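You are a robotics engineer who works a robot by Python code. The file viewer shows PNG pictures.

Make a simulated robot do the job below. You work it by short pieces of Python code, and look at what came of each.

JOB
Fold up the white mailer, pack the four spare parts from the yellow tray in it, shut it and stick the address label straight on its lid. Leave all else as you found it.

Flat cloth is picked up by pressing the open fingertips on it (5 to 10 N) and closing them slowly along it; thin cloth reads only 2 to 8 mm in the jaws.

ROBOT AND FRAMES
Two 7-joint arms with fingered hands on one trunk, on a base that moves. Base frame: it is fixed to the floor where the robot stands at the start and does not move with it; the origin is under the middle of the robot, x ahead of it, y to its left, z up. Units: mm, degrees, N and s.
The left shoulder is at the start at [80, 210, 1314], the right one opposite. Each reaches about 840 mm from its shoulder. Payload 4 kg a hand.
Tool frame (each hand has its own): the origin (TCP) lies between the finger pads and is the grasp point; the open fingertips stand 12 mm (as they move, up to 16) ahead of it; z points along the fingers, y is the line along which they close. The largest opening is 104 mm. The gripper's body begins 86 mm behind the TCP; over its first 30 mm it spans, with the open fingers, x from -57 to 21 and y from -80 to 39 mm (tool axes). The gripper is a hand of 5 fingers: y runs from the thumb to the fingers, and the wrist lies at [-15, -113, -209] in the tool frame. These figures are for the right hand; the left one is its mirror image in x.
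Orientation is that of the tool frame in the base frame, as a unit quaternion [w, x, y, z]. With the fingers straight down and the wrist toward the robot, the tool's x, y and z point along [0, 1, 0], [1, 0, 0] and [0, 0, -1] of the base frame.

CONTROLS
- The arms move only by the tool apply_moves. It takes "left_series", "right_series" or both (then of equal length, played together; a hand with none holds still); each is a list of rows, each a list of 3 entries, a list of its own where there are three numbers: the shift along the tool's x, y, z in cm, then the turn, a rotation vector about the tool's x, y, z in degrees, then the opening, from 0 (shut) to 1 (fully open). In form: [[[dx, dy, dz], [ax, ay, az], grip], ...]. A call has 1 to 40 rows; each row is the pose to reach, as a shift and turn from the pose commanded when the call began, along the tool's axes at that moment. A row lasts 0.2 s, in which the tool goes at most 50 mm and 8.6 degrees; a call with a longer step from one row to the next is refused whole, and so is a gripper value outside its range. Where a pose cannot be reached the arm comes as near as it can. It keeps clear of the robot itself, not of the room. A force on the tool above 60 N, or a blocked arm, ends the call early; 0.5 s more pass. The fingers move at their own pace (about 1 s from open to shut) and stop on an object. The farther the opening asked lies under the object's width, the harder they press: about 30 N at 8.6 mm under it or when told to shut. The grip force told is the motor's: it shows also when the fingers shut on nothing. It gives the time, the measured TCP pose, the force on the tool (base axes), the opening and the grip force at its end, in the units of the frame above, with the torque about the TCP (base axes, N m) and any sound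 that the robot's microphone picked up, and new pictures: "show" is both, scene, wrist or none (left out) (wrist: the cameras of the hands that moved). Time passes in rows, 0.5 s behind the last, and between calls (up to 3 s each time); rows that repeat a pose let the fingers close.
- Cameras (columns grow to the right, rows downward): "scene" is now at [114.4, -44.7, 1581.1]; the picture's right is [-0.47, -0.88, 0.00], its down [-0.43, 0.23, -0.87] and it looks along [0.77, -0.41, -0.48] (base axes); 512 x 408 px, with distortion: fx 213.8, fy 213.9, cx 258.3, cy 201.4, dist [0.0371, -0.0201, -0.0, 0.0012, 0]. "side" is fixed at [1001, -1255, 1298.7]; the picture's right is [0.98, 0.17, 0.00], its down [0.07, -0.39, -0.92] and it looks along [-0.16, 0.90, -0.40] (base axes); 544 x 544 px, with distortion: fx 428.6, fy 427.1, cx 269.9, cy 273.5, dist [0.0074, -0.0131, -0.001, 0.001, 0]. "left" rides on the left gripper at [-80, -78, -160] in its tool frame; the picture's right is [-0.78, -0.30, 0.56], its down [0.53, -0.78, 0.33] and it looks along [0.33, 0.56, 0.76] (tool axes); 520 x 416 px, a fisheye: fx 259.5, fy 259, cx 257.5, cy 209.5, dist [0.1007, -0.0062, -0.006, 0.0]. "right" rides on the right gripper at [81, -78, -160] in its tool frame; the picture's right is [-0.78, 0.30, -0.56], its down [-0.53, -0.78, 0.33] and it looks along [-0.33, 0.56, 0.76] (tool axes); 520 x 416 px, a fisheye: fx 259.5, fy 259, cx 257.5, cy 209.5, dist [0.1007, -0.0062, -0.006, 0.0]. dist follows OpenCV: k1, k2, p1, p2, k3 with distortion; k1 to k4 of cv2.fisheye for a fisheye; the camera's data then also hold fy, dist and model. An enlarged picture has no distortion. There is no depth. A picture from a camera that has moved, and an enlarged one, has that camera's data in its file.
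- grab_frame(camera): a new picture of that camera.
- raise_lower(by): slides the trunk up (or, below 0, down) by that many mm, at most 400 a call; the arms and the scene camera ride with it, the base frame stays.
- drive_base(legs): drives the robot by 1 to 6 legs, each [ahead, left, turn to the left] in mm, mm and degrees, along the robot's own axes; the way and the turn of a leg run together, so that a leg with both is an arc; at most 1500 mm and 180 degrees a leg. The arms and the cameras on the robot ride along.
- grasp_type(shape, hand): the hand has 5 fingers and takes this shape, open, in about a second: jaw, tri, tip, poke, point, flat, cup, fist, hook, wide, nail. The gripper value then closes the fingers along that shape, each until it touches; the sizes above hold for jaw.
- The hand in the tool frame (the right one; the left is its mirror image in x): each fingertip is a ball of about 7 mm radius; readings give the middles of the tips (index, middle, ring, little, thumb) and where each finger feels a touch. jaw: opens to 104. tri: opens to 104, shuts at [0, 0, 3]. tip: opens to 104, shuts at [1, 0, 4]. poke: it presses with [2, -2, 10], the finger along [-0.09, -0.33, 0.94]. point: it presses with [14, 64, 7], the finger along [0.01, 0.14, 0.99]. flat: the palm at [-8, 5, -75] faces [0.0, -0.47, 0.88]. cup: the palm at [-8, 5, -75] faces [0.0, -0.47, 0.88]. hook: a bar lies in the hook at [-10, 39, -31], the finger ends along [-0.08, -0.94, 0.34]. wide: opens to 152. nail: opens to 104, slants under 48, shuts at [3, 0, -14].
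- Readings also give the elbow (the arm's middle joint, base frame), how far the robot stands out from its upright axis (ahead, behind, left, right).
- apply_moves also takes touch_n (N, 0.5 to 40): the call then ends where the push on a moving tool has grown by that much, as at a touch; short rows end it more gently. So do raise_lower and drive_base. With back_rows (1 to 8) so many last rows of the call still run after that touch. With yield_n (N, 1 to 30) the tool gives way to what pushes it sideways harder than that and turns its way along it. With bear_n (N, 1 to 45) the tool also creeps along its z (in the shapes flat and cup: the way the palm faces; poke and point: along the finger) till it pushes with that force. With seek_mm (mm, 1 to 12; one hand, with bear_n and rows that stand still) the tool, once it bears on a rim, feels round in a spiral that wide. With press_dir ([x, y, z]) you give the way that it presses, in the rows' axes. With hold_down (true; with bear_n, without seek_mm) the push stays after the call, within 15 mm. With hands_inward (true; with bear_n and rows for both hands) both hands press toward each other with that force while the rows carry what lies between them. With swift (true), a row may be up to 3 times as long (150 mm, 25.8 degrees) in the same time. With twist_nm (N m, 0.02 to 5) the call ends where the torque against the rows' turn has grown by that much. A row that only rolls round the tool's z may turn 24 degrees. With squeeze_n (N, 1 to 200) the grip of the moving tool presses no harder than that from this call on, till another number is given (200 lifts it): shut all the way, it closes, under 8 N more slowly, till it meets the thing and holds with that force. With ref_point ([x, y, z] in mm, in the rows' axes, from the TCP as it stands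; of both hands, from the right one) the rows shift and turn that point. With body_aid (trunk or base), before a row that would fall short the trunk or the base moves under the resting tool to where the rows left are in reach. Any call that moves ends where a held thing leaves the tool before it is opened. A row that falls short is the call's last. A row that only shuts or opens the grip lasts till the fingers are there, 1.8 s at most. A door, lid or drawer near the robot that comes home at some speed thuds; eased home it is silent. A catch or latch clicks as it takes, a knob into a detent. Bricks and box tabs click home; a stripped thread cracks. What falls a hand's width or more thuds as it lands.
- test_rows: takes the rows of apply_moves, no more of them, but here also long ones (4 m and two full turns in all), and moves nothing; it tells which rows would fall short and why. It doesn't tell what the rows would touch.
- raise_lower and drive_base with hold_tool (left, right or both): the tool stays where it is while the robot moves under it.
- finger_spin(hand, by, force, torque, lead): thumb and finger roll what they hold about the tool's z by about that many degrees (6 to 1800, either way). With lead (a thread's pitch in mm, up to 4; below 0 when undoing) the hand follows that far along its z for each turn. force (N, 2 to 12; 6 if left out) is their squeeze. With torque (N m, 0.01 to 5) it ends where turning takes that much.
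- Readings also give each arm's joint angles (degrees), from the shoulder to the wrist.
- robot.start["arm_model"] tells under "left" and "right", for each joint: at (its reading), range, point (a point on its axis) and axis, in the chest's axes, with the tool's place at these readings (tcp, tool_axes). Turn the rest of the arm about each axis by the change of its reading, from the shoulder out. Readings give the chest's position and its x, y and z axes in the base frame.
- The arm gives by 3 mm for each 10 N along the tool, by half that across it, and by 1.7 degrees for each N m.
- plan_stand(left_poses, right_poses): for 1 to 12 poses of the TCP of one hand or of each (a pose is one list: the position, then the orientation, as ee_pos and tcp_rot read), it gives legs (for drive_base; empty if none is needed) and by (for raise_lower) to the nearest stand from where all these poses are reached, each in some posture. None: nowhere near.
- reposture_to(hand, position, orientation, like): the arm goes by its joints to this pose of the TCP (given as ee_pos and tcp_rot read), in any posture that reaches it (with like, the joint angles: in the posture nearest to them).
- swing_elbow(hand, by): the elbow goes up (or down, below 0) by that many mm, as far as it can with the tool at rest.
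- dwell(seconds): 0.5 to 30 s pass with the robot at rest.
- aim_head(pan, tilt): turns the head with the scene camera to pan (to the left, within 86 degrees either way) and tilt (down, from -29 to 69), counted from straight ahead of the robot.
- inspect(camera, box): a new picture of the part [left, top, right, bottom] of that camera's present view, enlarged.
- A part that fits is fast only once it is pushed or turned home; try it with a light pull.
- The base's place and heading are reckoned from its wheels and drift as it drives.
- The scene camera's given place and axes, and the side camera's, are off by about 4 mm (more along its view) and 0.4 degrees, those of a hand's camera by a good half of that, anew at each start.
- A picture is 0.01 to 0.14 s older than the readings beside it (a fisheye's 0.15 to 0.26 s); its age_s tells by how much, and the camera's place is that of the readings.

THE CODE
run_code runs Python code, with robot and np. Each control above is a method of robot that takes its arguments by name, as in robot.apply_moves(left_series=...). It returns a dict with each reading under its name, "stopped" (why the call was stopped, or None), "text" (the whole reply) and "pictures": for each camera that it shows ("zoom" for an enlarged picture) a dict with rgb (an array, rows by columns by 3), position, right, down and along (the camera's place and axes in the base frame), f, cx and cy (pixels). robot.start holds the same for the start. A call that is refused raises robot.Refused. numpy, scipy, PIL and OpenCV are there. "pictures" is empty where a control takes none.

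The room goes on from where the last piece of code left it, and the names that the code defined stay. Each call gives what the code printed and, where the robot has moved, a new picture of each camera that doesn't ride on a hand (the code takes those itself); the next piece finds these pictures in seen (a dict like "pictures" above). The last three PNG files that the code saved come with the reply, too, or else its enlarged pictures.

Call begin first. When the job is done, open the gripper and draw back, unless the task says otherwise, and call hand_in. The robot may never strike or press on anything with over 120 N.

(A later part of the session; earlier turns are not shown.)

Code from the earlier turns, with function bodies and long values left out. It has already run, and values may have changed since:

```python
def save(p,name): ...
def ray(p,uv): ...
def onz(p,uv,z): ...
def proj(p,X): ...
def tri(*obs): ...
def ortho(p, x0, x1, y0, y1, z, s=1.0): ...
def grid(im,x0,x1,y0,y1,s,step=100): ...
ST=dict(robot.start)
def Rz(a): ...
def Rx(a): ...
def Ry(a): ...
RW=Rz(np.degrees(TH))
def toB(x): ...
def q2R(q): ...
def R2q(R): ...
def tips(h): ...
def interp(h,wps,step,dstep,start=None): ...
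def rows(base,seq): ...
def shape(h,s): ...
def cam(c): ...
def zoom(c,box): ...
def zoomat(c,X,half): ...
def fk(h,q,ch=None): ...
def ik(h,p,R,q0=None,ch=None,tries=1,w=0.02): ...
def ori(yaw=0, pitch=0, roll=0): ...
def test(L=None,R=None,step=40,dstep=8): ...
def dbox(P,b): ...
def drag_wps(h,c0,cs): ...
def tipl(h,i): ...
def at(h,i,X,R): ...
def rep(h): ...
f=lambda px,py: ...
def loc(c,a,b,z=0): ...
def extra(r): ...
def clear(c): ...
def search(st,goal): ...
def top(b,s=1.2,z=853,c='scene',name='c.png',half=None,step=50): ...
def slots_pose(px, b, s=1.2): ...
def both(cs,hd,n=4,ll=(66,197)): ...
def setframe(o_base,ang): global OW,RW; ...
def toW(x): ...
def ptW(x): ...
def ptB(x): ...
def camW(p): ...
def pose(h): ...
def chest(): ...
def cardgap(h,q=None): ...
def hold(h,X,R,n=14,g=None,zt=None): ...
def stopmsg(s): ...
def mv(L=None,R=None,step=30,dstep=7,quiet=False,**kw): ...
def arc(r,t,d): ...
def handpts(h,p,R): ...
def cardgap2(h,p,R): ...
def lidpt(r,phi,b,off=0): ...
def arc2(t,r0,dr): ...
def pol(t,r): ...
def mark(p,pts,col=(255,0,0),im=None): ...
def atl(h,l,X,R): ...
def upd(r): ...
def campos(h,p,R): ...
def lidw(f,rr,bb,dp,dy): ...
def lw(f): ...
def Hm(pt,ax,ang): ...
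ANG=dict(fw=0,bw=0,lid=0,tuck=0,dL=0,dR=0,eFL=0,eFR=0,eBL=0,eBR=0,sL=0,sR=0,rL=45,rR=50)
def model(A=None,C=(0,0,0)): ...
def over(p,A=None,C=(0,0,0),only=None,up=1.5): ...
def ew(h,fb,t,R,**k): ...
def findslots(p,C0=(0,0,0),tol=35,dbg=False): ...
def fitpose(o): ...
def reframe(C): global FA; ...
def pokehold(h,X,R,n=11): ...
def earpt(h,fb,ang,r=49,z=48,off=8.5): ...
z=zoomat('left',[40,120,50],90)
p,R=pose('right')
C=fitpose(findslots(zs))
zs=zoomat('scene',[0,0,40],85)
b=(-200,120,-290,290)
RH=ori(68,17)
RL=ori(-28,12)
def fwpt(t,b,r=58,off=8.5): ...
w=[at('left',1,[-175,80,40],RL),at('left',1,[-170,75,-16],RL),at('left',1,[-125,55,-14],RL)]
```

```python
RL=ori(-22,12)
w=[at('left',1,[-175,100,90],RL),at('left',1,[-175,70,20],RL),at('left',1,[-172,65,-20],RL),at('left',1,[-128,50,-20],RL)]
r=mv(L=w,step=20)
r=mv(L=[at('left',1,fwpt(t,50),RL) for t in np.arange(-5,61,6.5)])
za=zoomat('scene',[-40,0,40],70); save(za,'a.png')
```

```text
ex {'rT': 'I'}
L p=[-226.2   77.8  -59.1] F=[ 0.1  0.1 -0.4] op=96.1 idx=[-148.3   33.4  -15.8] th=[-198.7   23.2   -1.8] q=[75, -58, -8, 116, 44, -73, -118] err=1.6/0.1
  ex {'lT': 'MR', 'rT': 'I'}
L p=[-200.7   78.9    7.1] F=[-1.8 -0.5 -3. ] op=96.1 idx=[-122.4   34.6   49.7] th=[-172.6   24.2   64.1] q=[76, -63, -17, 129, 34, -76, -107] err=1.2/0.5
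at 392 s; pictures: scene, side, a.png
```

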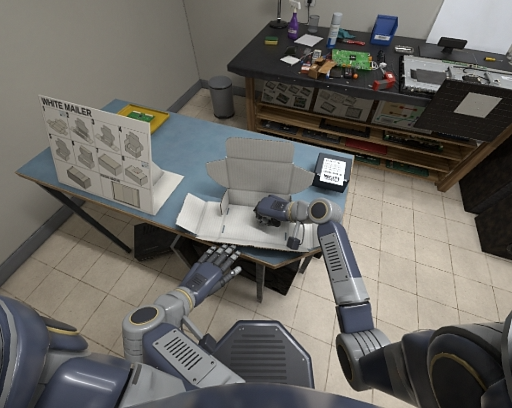

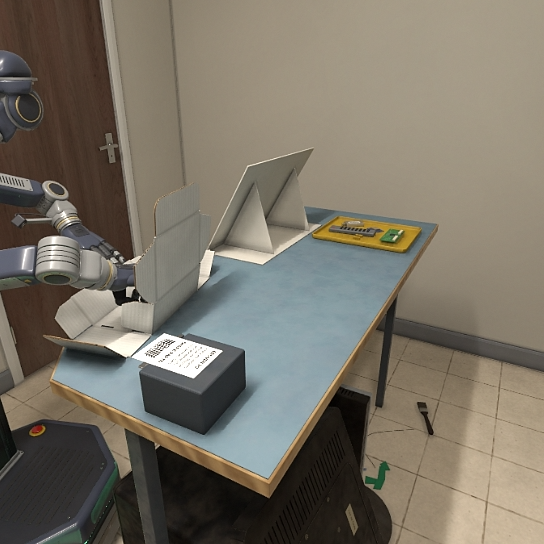

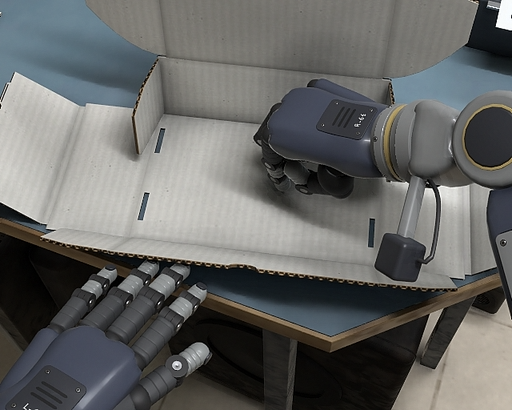

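```python
r=mv(L=[at('left',1,fwpt(t,50),RL) for t in np.arange(66,113,6.5)])
print(rep('right'))
za=zoomat('scene',[-20,0,40],60); save(za,'a.png')
zb=zoomat('side',[-20,-80,50],55); save(zb,'b.png')
```

```text
ex {'lT': 'M', 'rT': 'I'}
L p=[-150.2   78.    20.7] F=[-3.8 -1.2  0.7] op=96.1 idx=[-73.   33.7  65.4] th=[-123.7   23.3   78.4] q=[75, -58, -31, 127, 26, -72, -95] err=2.0/1.0
R p=[  8.4 -15.1  12.6] F=[-0.7  4.5 14.7] op=0.0 idx=[  1.7 -21.9  10.1] th=[ -2.9 -27.3  51.1] q=[-3, 8, -6, 92, 46, -67, -58]
at 394 s; pictures: scene, side, a.png, b.png
```

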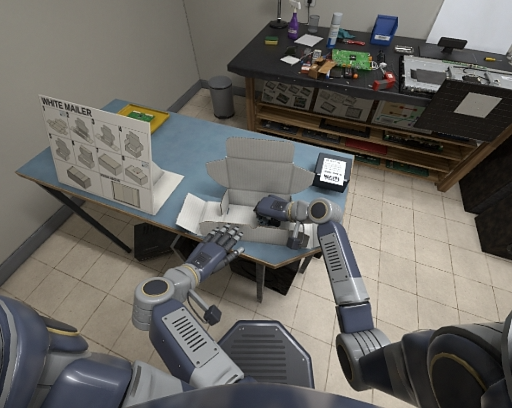

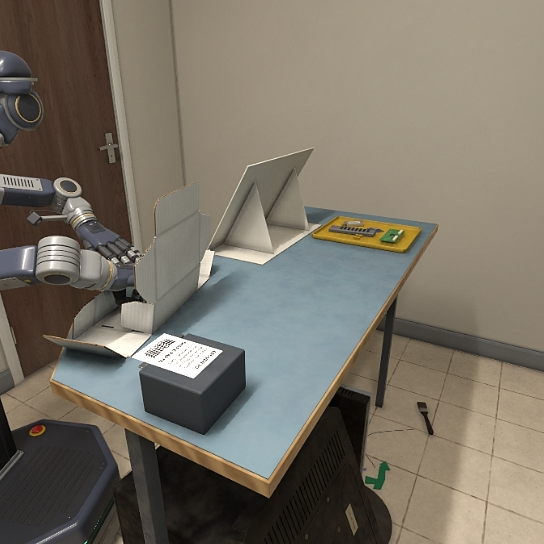

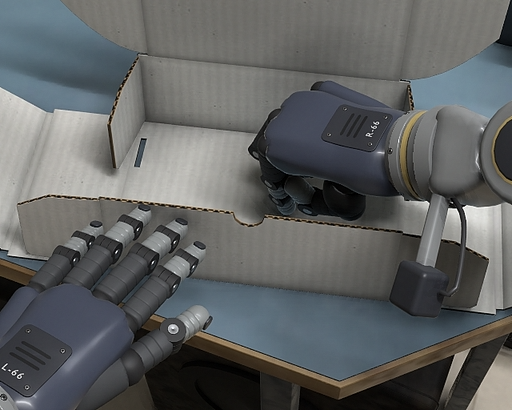

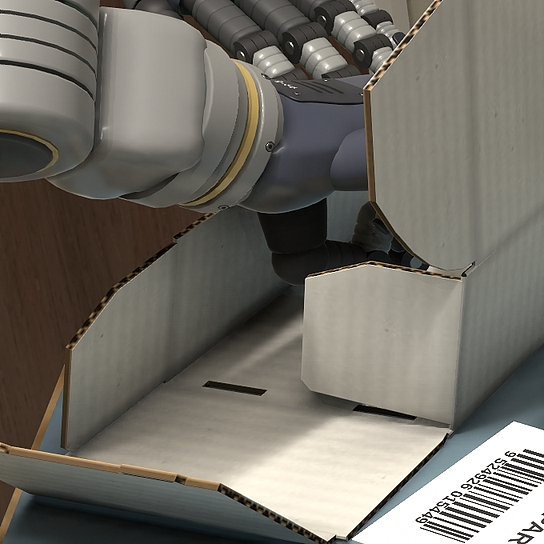

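```python
r=mv(L=[at('left',1,fwpt(t,50,r=rr),RL) for t,rr in((112,54),(117,53),(122,53),(127,53),(127,53))])
print(rep('right'))
za=zoomat('scene',[-20,0,40],60); zb=zoomat('side',[-20,-80,50],55)
save(np.hstack([over(za,dict(fw=125),only=['fw','eF','slot'],up=1.3)[:533],over(zb,dict(fw=125),only=['fw','eF','slot'],up=1.3)[100:633]]),'a.png')
r=mv(L=[at('left',1,fwpt(t,50,r=53),RL) for t in(118,108,98,88,78,68)]+[at('left',1,[-140,60,55],RL)],quiet=True)
r=upd(robot.dwell(seconds=4))
ANG['fw']=86
za=zoomat('scene',[-20,0,40],70); print(findslots(za)); save(over(za),'b.png')
```

```text
ex {'lT': 'M', 'rT': 'IT'}
L p=[-137.    77.1   10.8] F=[-9.5  1.5  6.5] op=96.1 idx=[-60.   33.3  56.3] th=[-110.7   22.8   69. ] q=[73, -54, -33, 124, 26, -69, -90] err=3.1/1.4
R p=[  8.  -18.4  11.3] F=[ 2.3 -2.3 14. ] op=0.0 idx=[  3.7 -21.5   9.5] th=[ -3.4 -31.8  50.2] q=[-2, 9, -6, 91, 46, -68, -58]
[((35, 102.4), array([ 42.5, 101.9])), ((-35, 102.4), array([-27.3, 103.9]))]
at 402 s; pictures: scene, side, a.png, b.png
```

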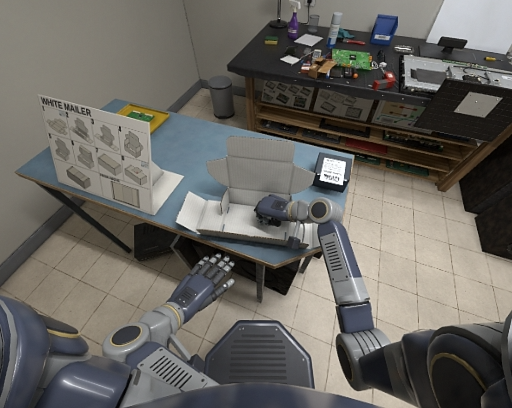

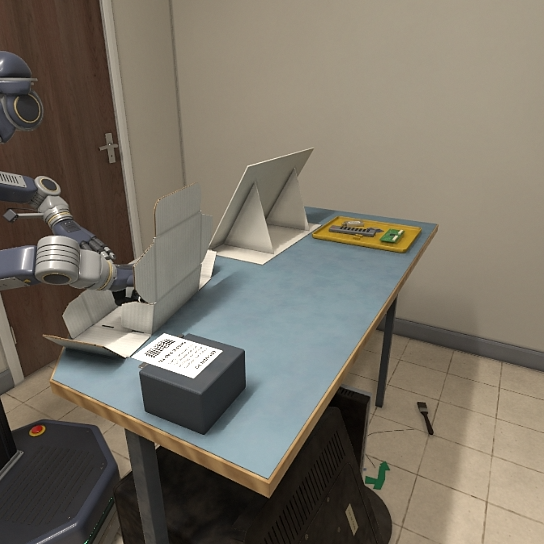

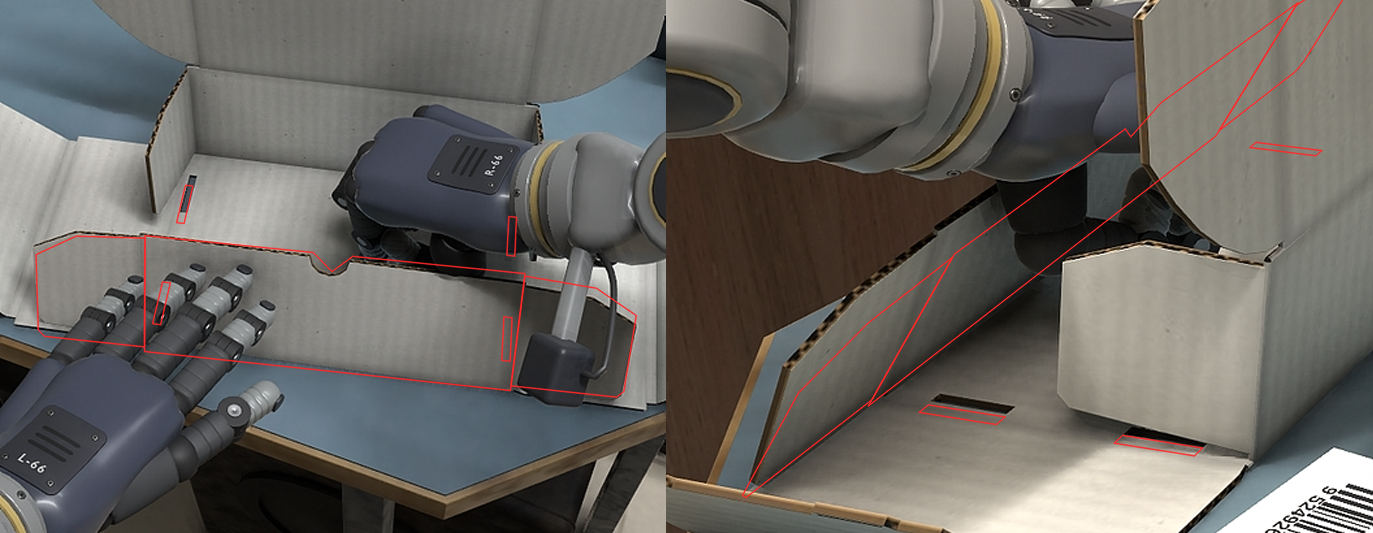

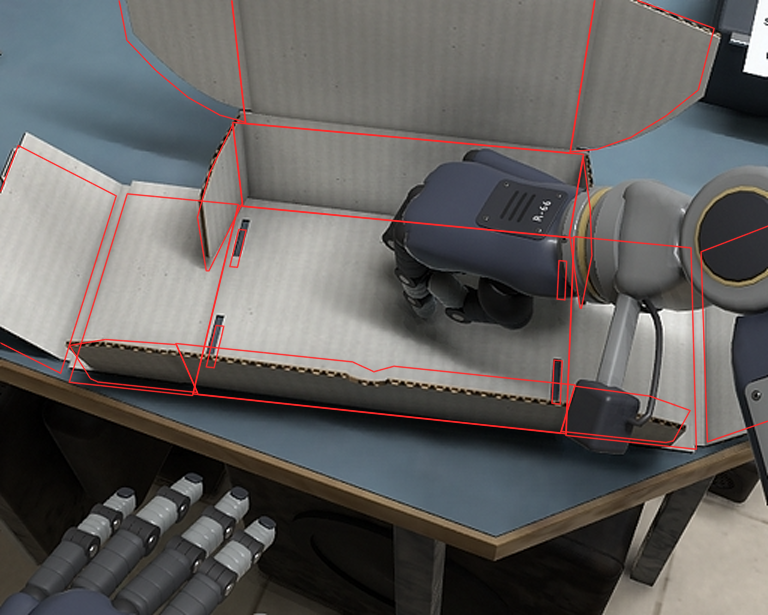

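```python
p,R=pose('right')
mv(R=[(p+[0,0,18],R)],quiet=True)
za=zoomat('scene',[-20,0,40],70); o=findslots(za); print(o)
C=fitpose(o) if len(o)>2 else (5,0.5,-1.5); print(C); reframe(C)
RH=ori(90,15)
mv(R=[atl('right',[2.4,1,2.7],[8,-5,32],RH)],dstep=4)
pokehold('right',(8,-5),RH,12)
za=zoomat('scene',[-20,0,40],70); print(findslots(za)); save(over(za,dict(fw=77)),'b.png')
```

```text
R p=[  9.6 -18.1  22.2] F=[-0.4 -0.1 -0.5] op=0.0 idx=[  6.1 -17.9  19.7] th=[ -1.8 -29.5  60.9] q=[-3, 9, -6, 94, 44, -69, -56] err=8.1/0.5
[((35, 102.4), array([ 42.3, 101.8]))]
(5, 0.5, -1.5)
R p=[ 9.5 -6.8 33.8] F=[ 0.2 -0.7 -0.7] op=0.0 idx=[ 7.4 -6.3 30.6] th=[  2.7 -20.1  73. ] q=[-1, 22, -8, 82, 52, -85, -68] err=1.1/0.5
  ex {'rT': 'I'}
R p=[10.6 -5.3 11.8] F=[-2.7  0.1 12.6] op=0.0 idx=[ 7.9 -4.4  8.9] th=[  4.1 -19.4  50.7] q=[-1, 22, -8, 77, 53, -82, -73] err=2.7/0.6
[((35, 102.4), array([ 34.7, 102.2])), ((-35, 102.4), array([-35.2, 102.3]))]
at 409 s; pictures: scene, side, b.png
```

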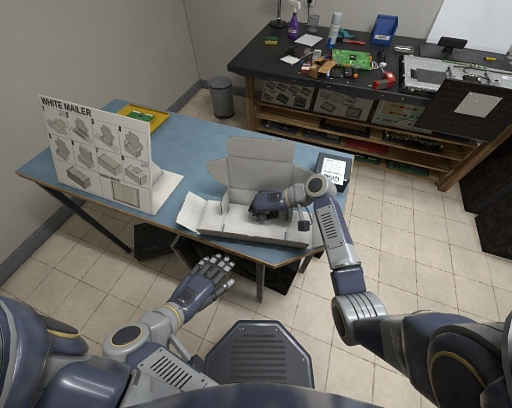

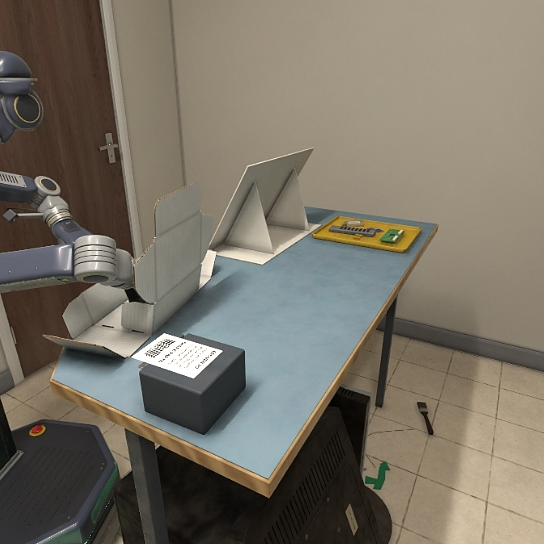

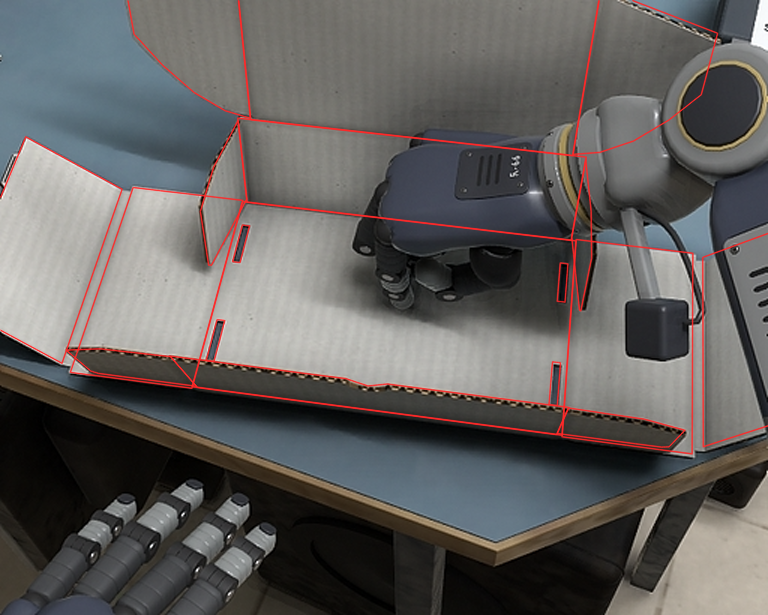

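```python
r=mv(L=[at('left',1,fwpt(t,45,r=53),RL) for t in(65,75,85,95,103,110,116)],quiet=True)
r=mv(L=[at('left',1,fwpt(t,45,r=53),RL) for t in(120,124,128,131,131)])
print(rep('right'))
za=zoomat('scene',[-20,0,40],60); save(over(za,dict(fw=127),only=['fw','eF','slot']),'a.png')
r=mv(L=[at('left',1,fwpt(t,45,r=53),RL) for t in(120,110,100,90,80,70)]+[at('left',1,[-140,60,55],RL)],quiet=True)
r=upd(robot.dwell(seconds=4))
ANG['fw']=86
za=zoomat('scene',[-20,0,40],70); print(findslots(za)); save(over(za),'b.png')
```

```text
ex {'lT': 'M', 'rT': 'I'}
L p=[-134.8   72.8    7.1] F=[-2.2  0.4  1.8] op=96.1 idx=[-57.3  28.6  51.4] th=[-107.9   18.3   64.8] q=[74, -51, -36, 123, 23, -71, -89] err=1.5/0.6
R p=[10.8 -3.7 13.5] F=[ 0.1  5.4 12.4] op=0.0 idx=[ 7.5 -6.5 12. ] th=[  4.2 -17.8  52.4] q=[-1, 22, -8, 77, 53, -82, -73]
[((35, 102.4), array([ 34.8, 102.2]))]
at 418 s; pictures: scene, side, a.png, b.png
```

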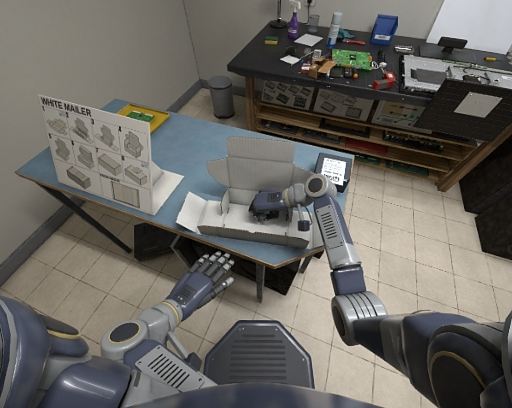

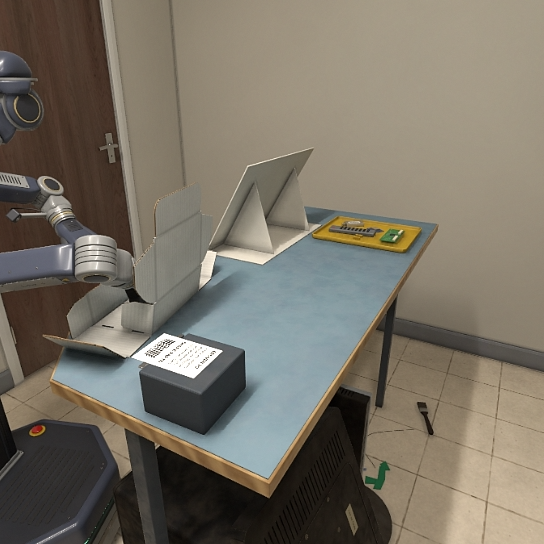

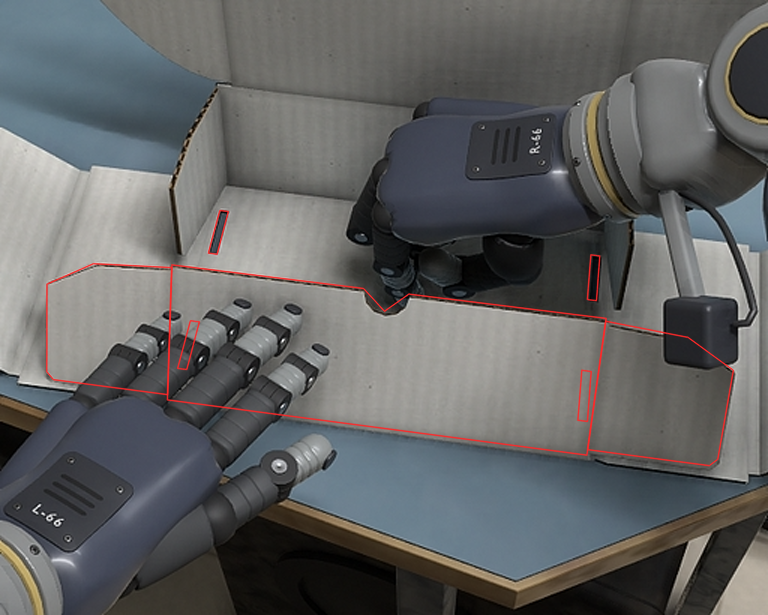

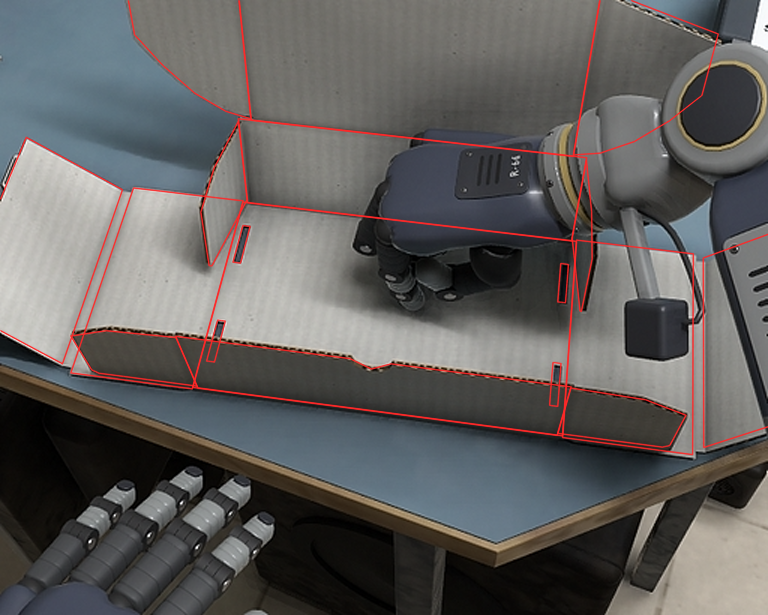

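```python
mv(L=[([-200,170,90],ori(-45,5))],quiet=True)
shape('left','tip'); mv(L=[(None,None,0.85,3),(None,None,0.85,2)],quiet=True)
RL=ori(-58,0)
mv(L=[at('left',0,[-100,160,100],RL),at('left',0,[-90,155,50],RL)])
for a0,a1 in((-10,30),(30,60),(60,95),(95,129)):
    r=mv(L=[ew('left','F',t,RL,r=49,z=48) for t in np.linspace(a0,a1,6)[1:]])
    if np.linalg.norm(ST['left_contact_force'])>5: break
za=zoomat('scene',[-20,40,40],60); save(over(za,dict(eFL=125),only=['fw','eF','slot']),'a.png')
```

```text
ex {'rT': 'I'}
L p=[-116.7  197.2   53.2] F=[ 0.6 -0.7 -0.2] op=88.8 idx=[-89.8 154.7  49.4] th=[-144.2  241.2   49.5] q=[-90, -38, 92, 108, 70, -83, -53] err=1.0/0.4
  ex {'lT': 'I', 'rT': 'I'}
L p=[-79.9 192.5  52.3] F=[-1.5  0.4 -0.7] op=89.6 idx=[-53.5 150.   47.1] th=[-107.   236.7   49. ] q=[-102, -41, 97, 102, 71, -80, -51] err=2.5/0.5
  ex {'lT': 'I', 'rT': 'I'}
L p=[-62.8 186.5  54.8] F=[-10.2   8.6   7. ] op=92.7 idx=[-39.5 149.8  48.6] th=[-90.3 230.5  51.4] q=[-106, -54, 89, 99, 80, -68, -46] err=7.9/0.1
at 430 s; pictures: scene, side, a.png
```

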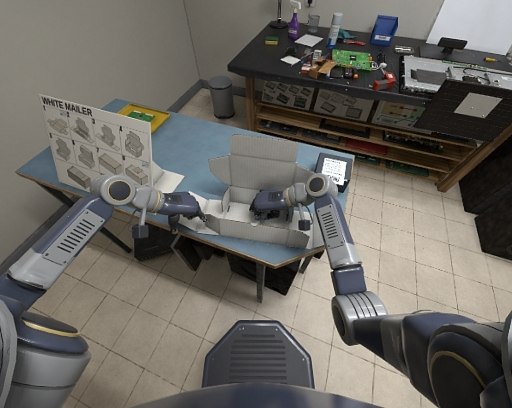

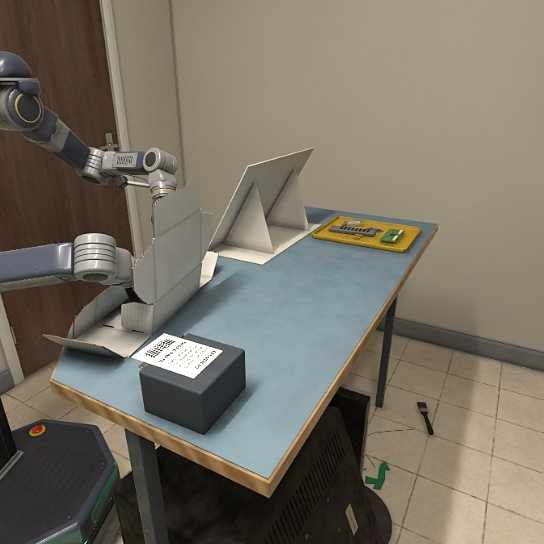

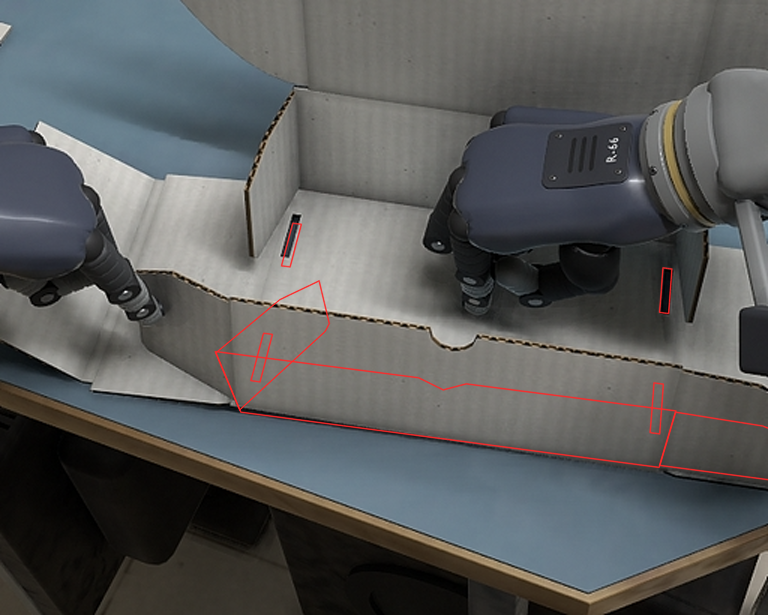

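```python
r=mv(L=[at('left',0,[-62,156,48],RL),at('left',0,[-100,160,50],RL),at('left',0,[-110,170,120],RL)],step=12,quiet=True)
p,R=pose('right')
mv(R=[(p+[0,0,30],R),(p+[-10,-10,105],R),([-70,-70,150],ori(20,10))],quiet=True)
def repost(h,p,R,like):
    r=upd(robot.reposture_to(hand=h,position=ptB(p).tolist(),orientation=R2q(RW@R),like=[float(x) for x in like])); print(rep(h),r['stopped']); return r
repost('left',[-110,230,160],ori(-45,0),[15,15,10,105,35,-100,-55])
za=zoomat('scene',[-20,0,40],75); o=findslots(za); print(o); 
if len(o)>=2: C=fitpose(o); print(C)
save(over(za,C=C),'b.png')
```

```text
L p=[-127.7  203.8  124. ] F=[ 0.7 -0.1  0. ] op=90.2 idx=[-101.2  160.6  120.1] th=[-155.3  247.8  120.5] q=[-92, -53, 97, 116, 83, -83, -43] err=6.7/0.5
L p=[-109.8  229.3  159.7] F=[ 1.3 -0.1  0.4] op=90.2 idx=[-74.3 193.1 155.7] th=[-146.5  266.   156.3] q=[83, 50, -70, 116, 78, -90, -31] None
[((35, 102.4), array([ 37.3, 102.6]))]
at 443 s; pictures: scene, side, b.png
```

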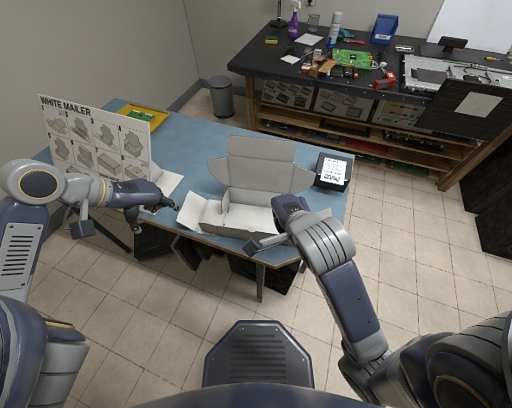

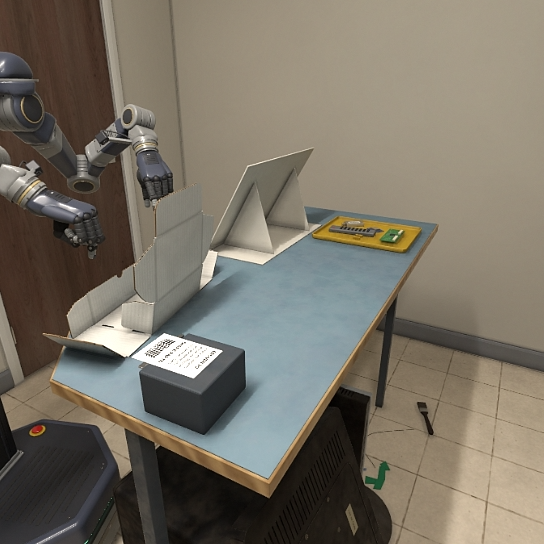

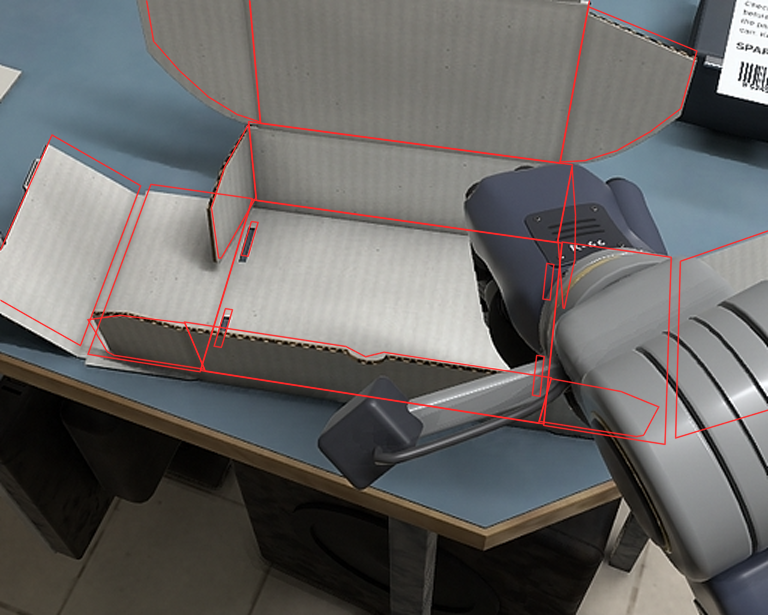

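```python
print(cardgap('left'),ptW(ST['left_elbow']))
r=upd(robot.swing_elbow(hand='left',by=-200)); print(rep('left'),cardgap('left'),ptW(ST['left_elbow']))
mv(R=[([-110,-200,150],ori(20,10))],quiet=True)
shape('right','jaw'); mv(R=[(None,None,0.45,3)],quiet=True)
def locate(show=True,A=None,half=80,name='b.png',re=True):
    za=zoomat('scene',[0,0,40],half); o=findslots(za); print([(k,x.round(1).tolist()) for k,x in o])
    if len(o)>=2 and len(set(k[1] for k,_ in o))==2:
        C=fitpose(o); print('pose',C)
        if re: reframe(C); za=zoomat('scene',[0,0,40],half)
    if show: save(over(za,A),name)
    return za
za=locate()
```

```text
[446, 315, 196] [-426.1  369.6  204.6]
L p=[-109.9  229.4  160.3] F=[-0.2 -0.3 -0.3] op=90.2 idx=[-74.4 193.2 156.4] th=[-146.6  266.1  156.8] q=[63, 31, -40, 116, 62, -112, -39] [369, 314, 195] [-369.5  281.9  138.1]
  ex {'right hand out of reach, approached as far as the arm can': "row 4 (row 4: the arm would meet the robot's body; short by 25.0 mm and 0.0 degrees)"}
R p=[ -95.1 -150.   146.3] F=[-0.1 -0.4 -0.2] op=0.0 idx=[ -95.2 -148.2  143.6] th=[-106.7 -147.2  186.5] q=[-9, -11, -9, 144, -5, -87, 3] err=52.3/0.3
[((35, 102.4), [37.2, 102.7]), ((35, -102.4), [34.0, -102.9])]
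pose (0.6, 0.4, -0.88)
at 449 s; pictures: scene, side, b.png
```

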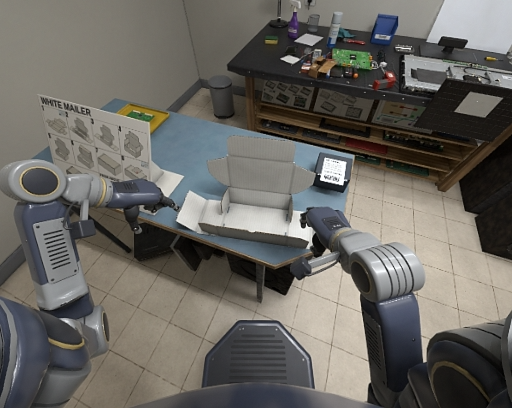

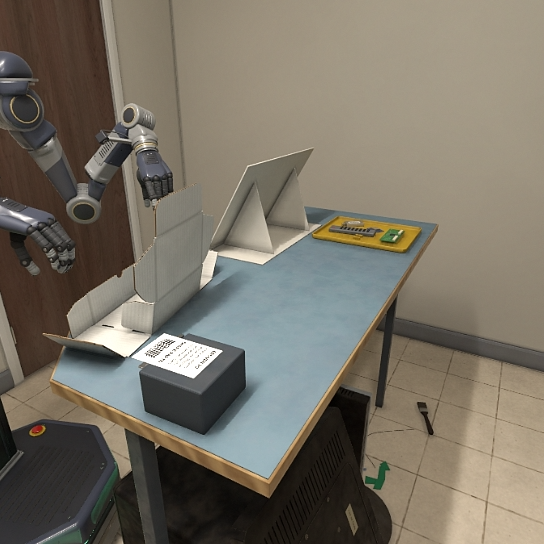

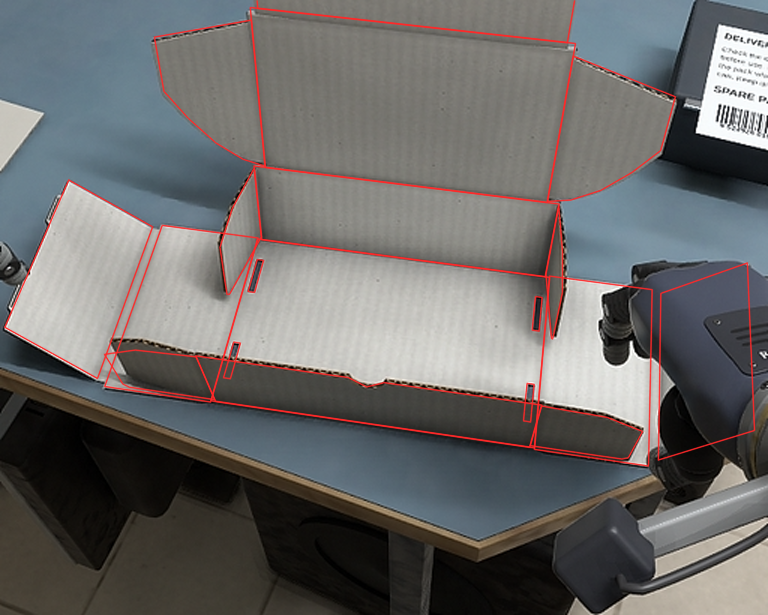

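```python
r=upd(robot.raise_lower(by=110))
def wallhold(h,b,wa=85,n=8,z=52):
    k='L' if h=='left' else 'R'; R=ori(0,90-wa); X=np.array([-67-z/np.tan(np.radians(wa)),b,z])
    mv(**{k:[(X+[-6,0,65],R,0.4)]},quiet=True)
    mv(**{k:[(X,R,0.4)]},step=12,touch_n=4,quiet=True)
    mv(**{k:[(X,R,0.12,4),(X,R,0,2),(X,R,0,3)]},squeeze_n=22)
    return mv(**{k:[(None,None,None,7)]},bear_n=n,hold_down=True)
mv(R=[([-80,-60,170],ori(0,5),0.4)],quiet=True)
wallhold('right',-27,wa=84)
za=zoomat('scene',[-20,40,40],70); print(findslots(za)); save(over(za,dict(fw=84,eFL=10),only=['fw','eF','slot']),'a.png')
```

```text
ex {'rT': 'IMRLT'}
R p=[-72.2 -25.3  52.7] F=[ 0.5  0.8 -0.4] op=5.3 idx=[-63.5 -19.5  50.3] th=[-77.1 -24.1  51.4] q=[-22, -2, -28, 94, -40, -72, 65] err=1.9/0.3
  ex {'rT': 'IMRLT'}
R p=[-72.  -25.6  51.5] F=[-1.6 -1.3  7.2] op=5.3 idx=[-63.4 -19.7  49.2] th=[-75.8 -24.1  50.1] q=[-22, -2, -28, 94, -40, -71, 65] err=1.2/0.3
[((35, 102.4), array([40.1, 97.2])), ((35, -102.4), array([  28.9, -107.7]))]
at 461 s; pictures: scene, side, a.png
```

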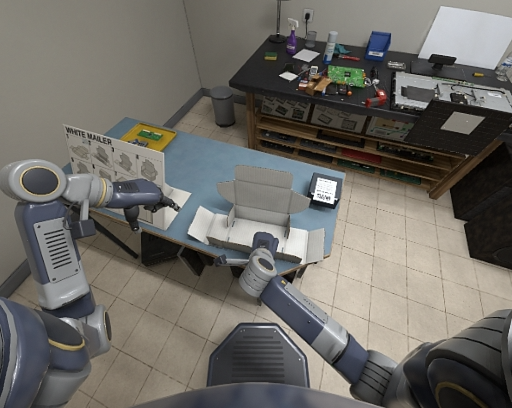

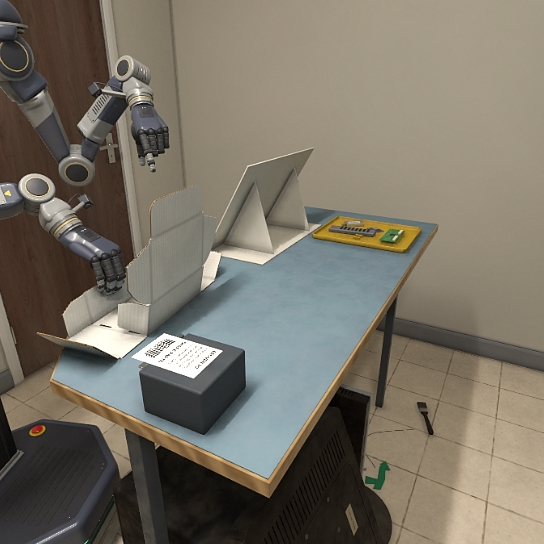

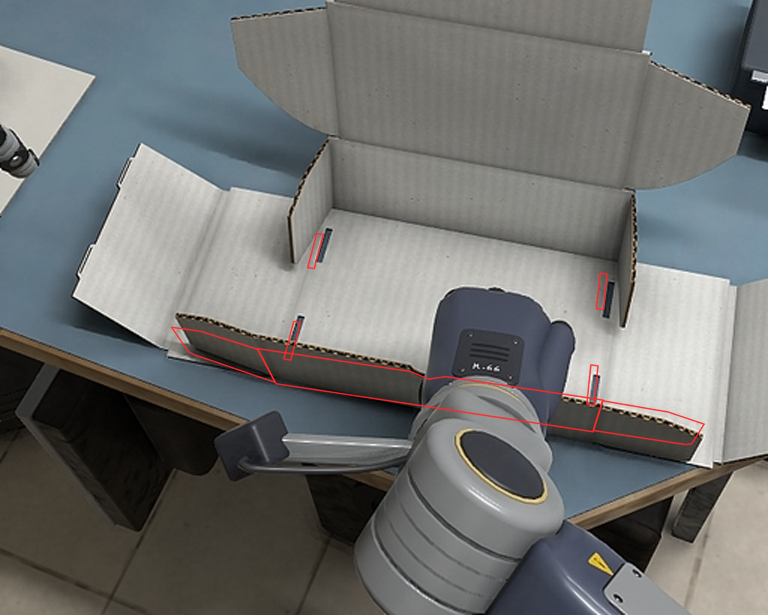

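```python
p,R=pose('right')
r=mv(R=[(p+[-3,0,0],R,None,3),(None,None,None,4)],bear_n=8,hold_down=True)
za=locate(A=dict(fw=84,eFL=12),name='a.png')
ANG['fw']=84
mv(L=[at('left',0,[-105,165,130],RL),at('left',0,[-92,155,50],RL)]); print(cardgap('left'),campos('left',*pose('left')),campos('right',*pose('right')))
```

```text
ex {'rT': 'IMRLT'}
R p=[-72.5 -26.2  50.4] F=[-0.3  0.8  8.3] op=5.4 idx=[-65.  -18.2  48.7] th=[-76.3 -24.7  49. ] q=[-22, -2, -28, 94, -40, -71, 66] err=2.8/0.3
[((35, 102.4), [40.2, 97.3]), ((35, -102.4), [28.8, -107.7])]
pose (-0.5, -3.3, -3.18)
  ex {'rT': 'IMRLT'}
L p=[-118.7  197.3   53.9] F=[ 0.9 -0.2 -0.1] op=90.2 idx=[-92.2 154.1  50.1] th=[-146.3  241.3   50.3] q=[76, 11, -60, 90, 46, -92, -84] err=1.0/0.6
[469, 232, 176] [-227.1  222.2  214.3] [-171.2   48.5  200.2]
at 465 s; pictures: scene, side, a.png
```

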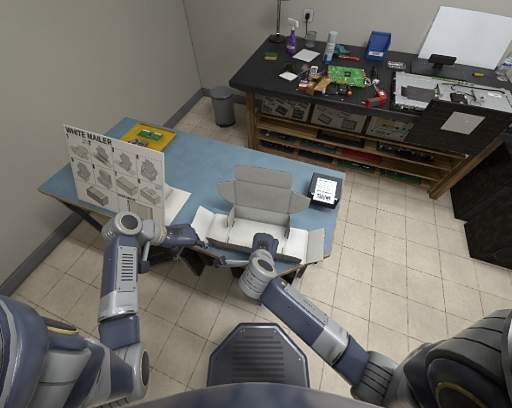

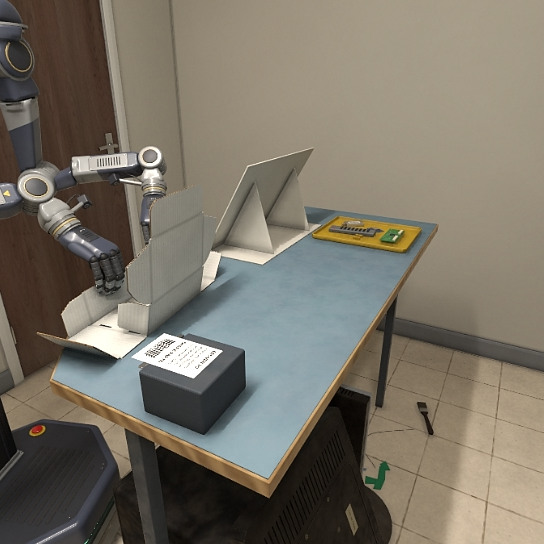

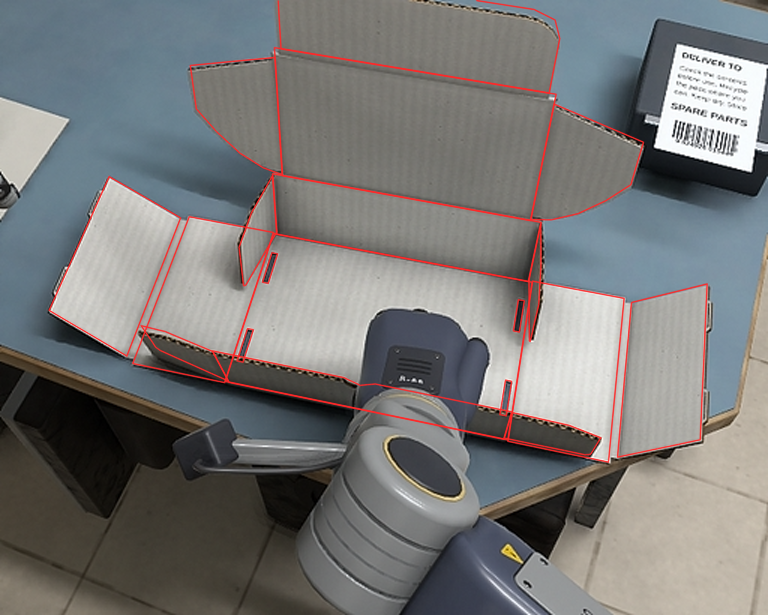

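```python
for a0,a1 in((-5,30),(30,60),(60,95),(95,130)):
    r=mv(L=[ew('left','F',t,RL,r=49,z=46) for t in np.linspace(a0,a1,6)[1:]])
    if np.linalg.norm(ST['left_contact_force'])>5: break
za=zoomat('scene',[-20,60,40],55); save(over(za,dict(eFL=127),only=['fw','eF','slot']),'a.png')
```

```text
ex {'lT': 'I', 'rT': 'IMRLT'}
L p=[-81.9 194.6  50. ] F=[-1.   0.2 -0.3] op=87.9 idx=[-55.1 152.4  45.5] th=[-109.   238.8   46.8] q=[66, 18, -59, 83, 52, -85, -78] err=1.4/0.5
  ex {'lT': 'I', 'rT': 'IMRLT'}
L p=[-59.9 180.8  49. ] F=[-1.4  1.4  0.1] op=87.7 idx=[-32.8 136.8  46.2] th=[-87.3 224.9  45.8] q=[61, 21, -61, 81, 54, -80, -74] err=2.0/0.3
  ex {'lT': 'I', 'rT': 'IMRLT'}
L p=[-49.6 152.9  51. ] F=[ 1.   0.6 -0.3] op=91.1 idx=[-21.9 108.5  46.8] th=[-77.  196.9  47.3] q=[57, 21, -61, 81, 53, -78, -70] err=2.6/0.3
  ex {'lT': 'I', 'rT': 'IMRLT'}
L p=[-56.1 126.5  50.8] F=[ 0.6  1.  -0.3] op=89.3 idx=[-28.4  82.2  46.2] th=[-83.7 170.5  47.5] q=[57, 17, -62, 85, 49, -78, -68] err=1.5/0.2
at 471 s; pictures: scene, side, a.png
```

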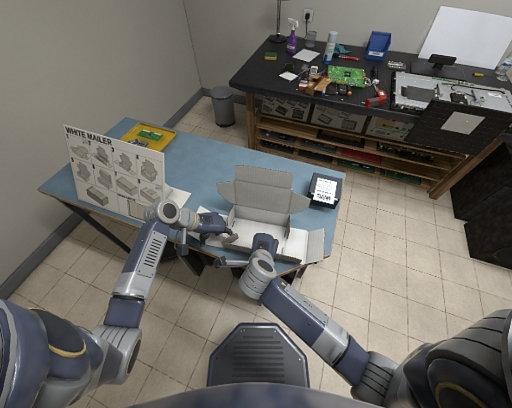

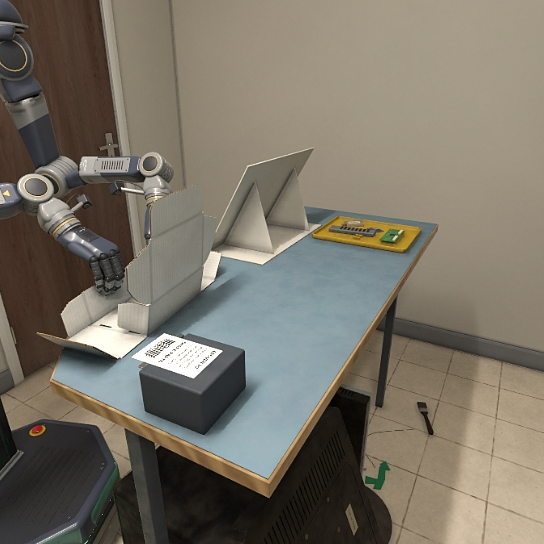

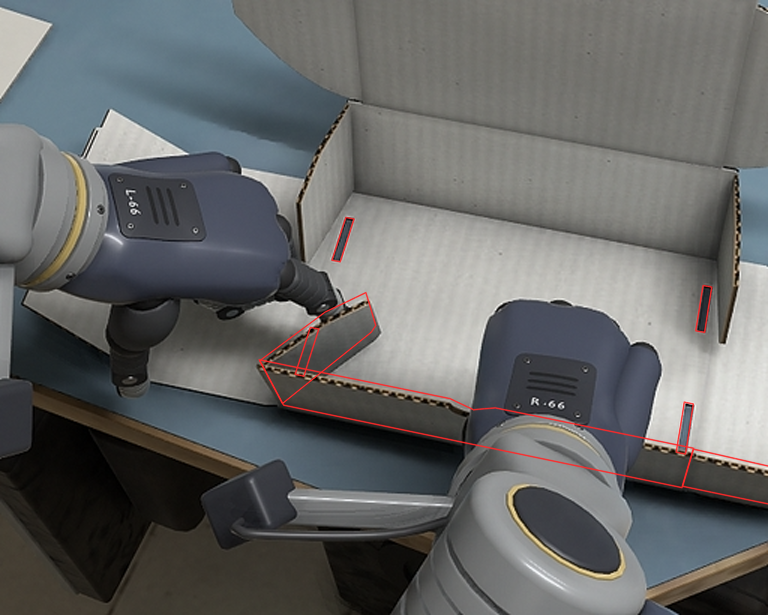

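```python
r=mv(L=[ew('left','F',t,RL,r=50,z=46) for t in(115,100,85,70)],quiet=True)
p,R=pose('left')
mv(L=[(p+[0,10,70],R),([-70,250,140],ori(-45,5))],quiet=True)
shape('left','jaw'); 
JT={}
for g in(1,0.8,0.6,0.45,0.3,0.15,0.05,1):
    mv(L=[(None,None,g,1),(None,None,g,3)],quiet=True); JT[g]=np.array(ST['left_fingertips']); print(g,ST['left_opening'],JT[g][[0,1,2,4]].tolist())
ANG['eFL']=85
za=locate(re=False)
def wingpt(s,al,rho,d=55,off=9.0):
    a1,a2,a3=np.radians([al,al+rho/2,al+rho])
    x=74*np.cos(a1)+6.3*np.cos(a2)+d*np.cos(a3)+off*np.sin(a3); z=1.5+74*np.sin(a1)+6.3*np.sin(a2)+d*np.sin(a3)-off*np.cos(a3)
    return np.array([0,s*(108.8+x),z])
PH1=[(0,45,-45),(8,57,-45),(20,68,-48),(33,73,-55),(45,76,-62),(58,78,-70),(70,81,-77),(80,85,-83),(88,90,-86)]
q=None
for al,rho,hd in PH1:
    w=at('left',0,wingpt(1,al,rho)+[-15,0,0],ori(hd,8)); q,e=ik('left',*w,q0=q); print(al,wingpt(1,al,rho),q,round(e,1),cardgap('left',q),cardgap2('left',*w))
```

```text
1 103.8 [[-6.1, 59.3, 3.1], [11.5, 59.4, 3.9], [28.2, 59.2, -0.2], [0.0, -59.3, 1.8]]
0.8 80.7 [[-5.5, 49.3, 4.3], [10.8, 49.6, 4.1], [28.1, 49.3, -0.8], [-0.4, -48.8, 2.8]]
0.6 61.3 [[-5.7, 38.4, 3.6], [11.2, 38.4, 4.8], [27.8, 39.2, 0.6], [0.6, -39.5, 3.5]]
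0.45 47.5 [[-6.0, 31.2, 4.6], [10.2, 29.9, 4.5], [28.4, 31.4, -0.1], [-0.5, -31.2, 3.4]]
0.3 30.3 [[-6.6, 21.7, 4.0], [11.3, 23.1, 4.4], [28.0, 22.6, -0.3], [-0.1, -23.8, 2.4]]
0.15 14.0 [[-6.0, 14.5, 3.7], [11.0, 13.4, 3.6], [27.2, 16.5, 0.1], [0.4, -16.4, 3.3]]
0.05 5.0 [[-5.7, 10.0, 3.5], [11.6, 9.9, 4.1], [28.9, 10.0, 0.5], [0.0, -10.0, 2.9]]
1 101.4 [[-6.0, 58.7, 3.1], [10.5, 58.9, 4.6], [28.1, 58.9, 0.4], [-0.5, -59.7, 1.6]]
[((35, 102.4), [35.2, 102.5]), ((35, -102.4), [35.2, -102.7])]
pose (0.2, -0.1, 0.0)
0 [  0.  233.9  36.4] [ 63.5  25.9 -49.7  65.5  64.6 -75.7 -85. ] 0.0 [430, 192, 66] 15.0
8 [  0.  218.5  61.6] [ 64.8  24.2 -50.4  72.7  62.4 -78.3 -79.8] 0.0 [434, 203, 84] 34.0
20 [  0.  193.   86.6] [ 63.8  24.1 -51.5  78.2  61.9 -81.2 -75.9] 0.0 [433, 206, 108] 58.0
33 [  0.  166.6 103.1] [ 59.9  27.  -52.4  78.7  64.6 -84.  -75.8] 0.0 [423, 195, 123] 80.0
45 [  0.  141.3 111.9] [ 55.4  30.  -53.2  77.5  67.4 -85.7 -77. ] 0.0 [411, 180, 133] 89.0
58 [  0.  113.9 115.2] [ 49.7  33.2 -53.8  74.6  70.5 -86.9 -79.6] 0.0 [396, 160, 137] 96.0
70 [  0.   88.2 111.5] [ 44.   35.7 -54.5  70.8  72.9 -87.2 -82.7] 0.0 [382, 141, 135] 91.0
80 [  0.   67.5 102.6] [ 38.7  37.8 -54.9  66.2  74.9 -86.9 -86.5] 0.0 [369, 126, 126] 81.0
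88 [ 0.  52.4 91. ] [ 35.3  38.4 -55.3  63.   75.7 -85.8 -89. ] 0.0 [362, 121, 121] 83.0
at 487 s; pictures: scene, side, b.png
```

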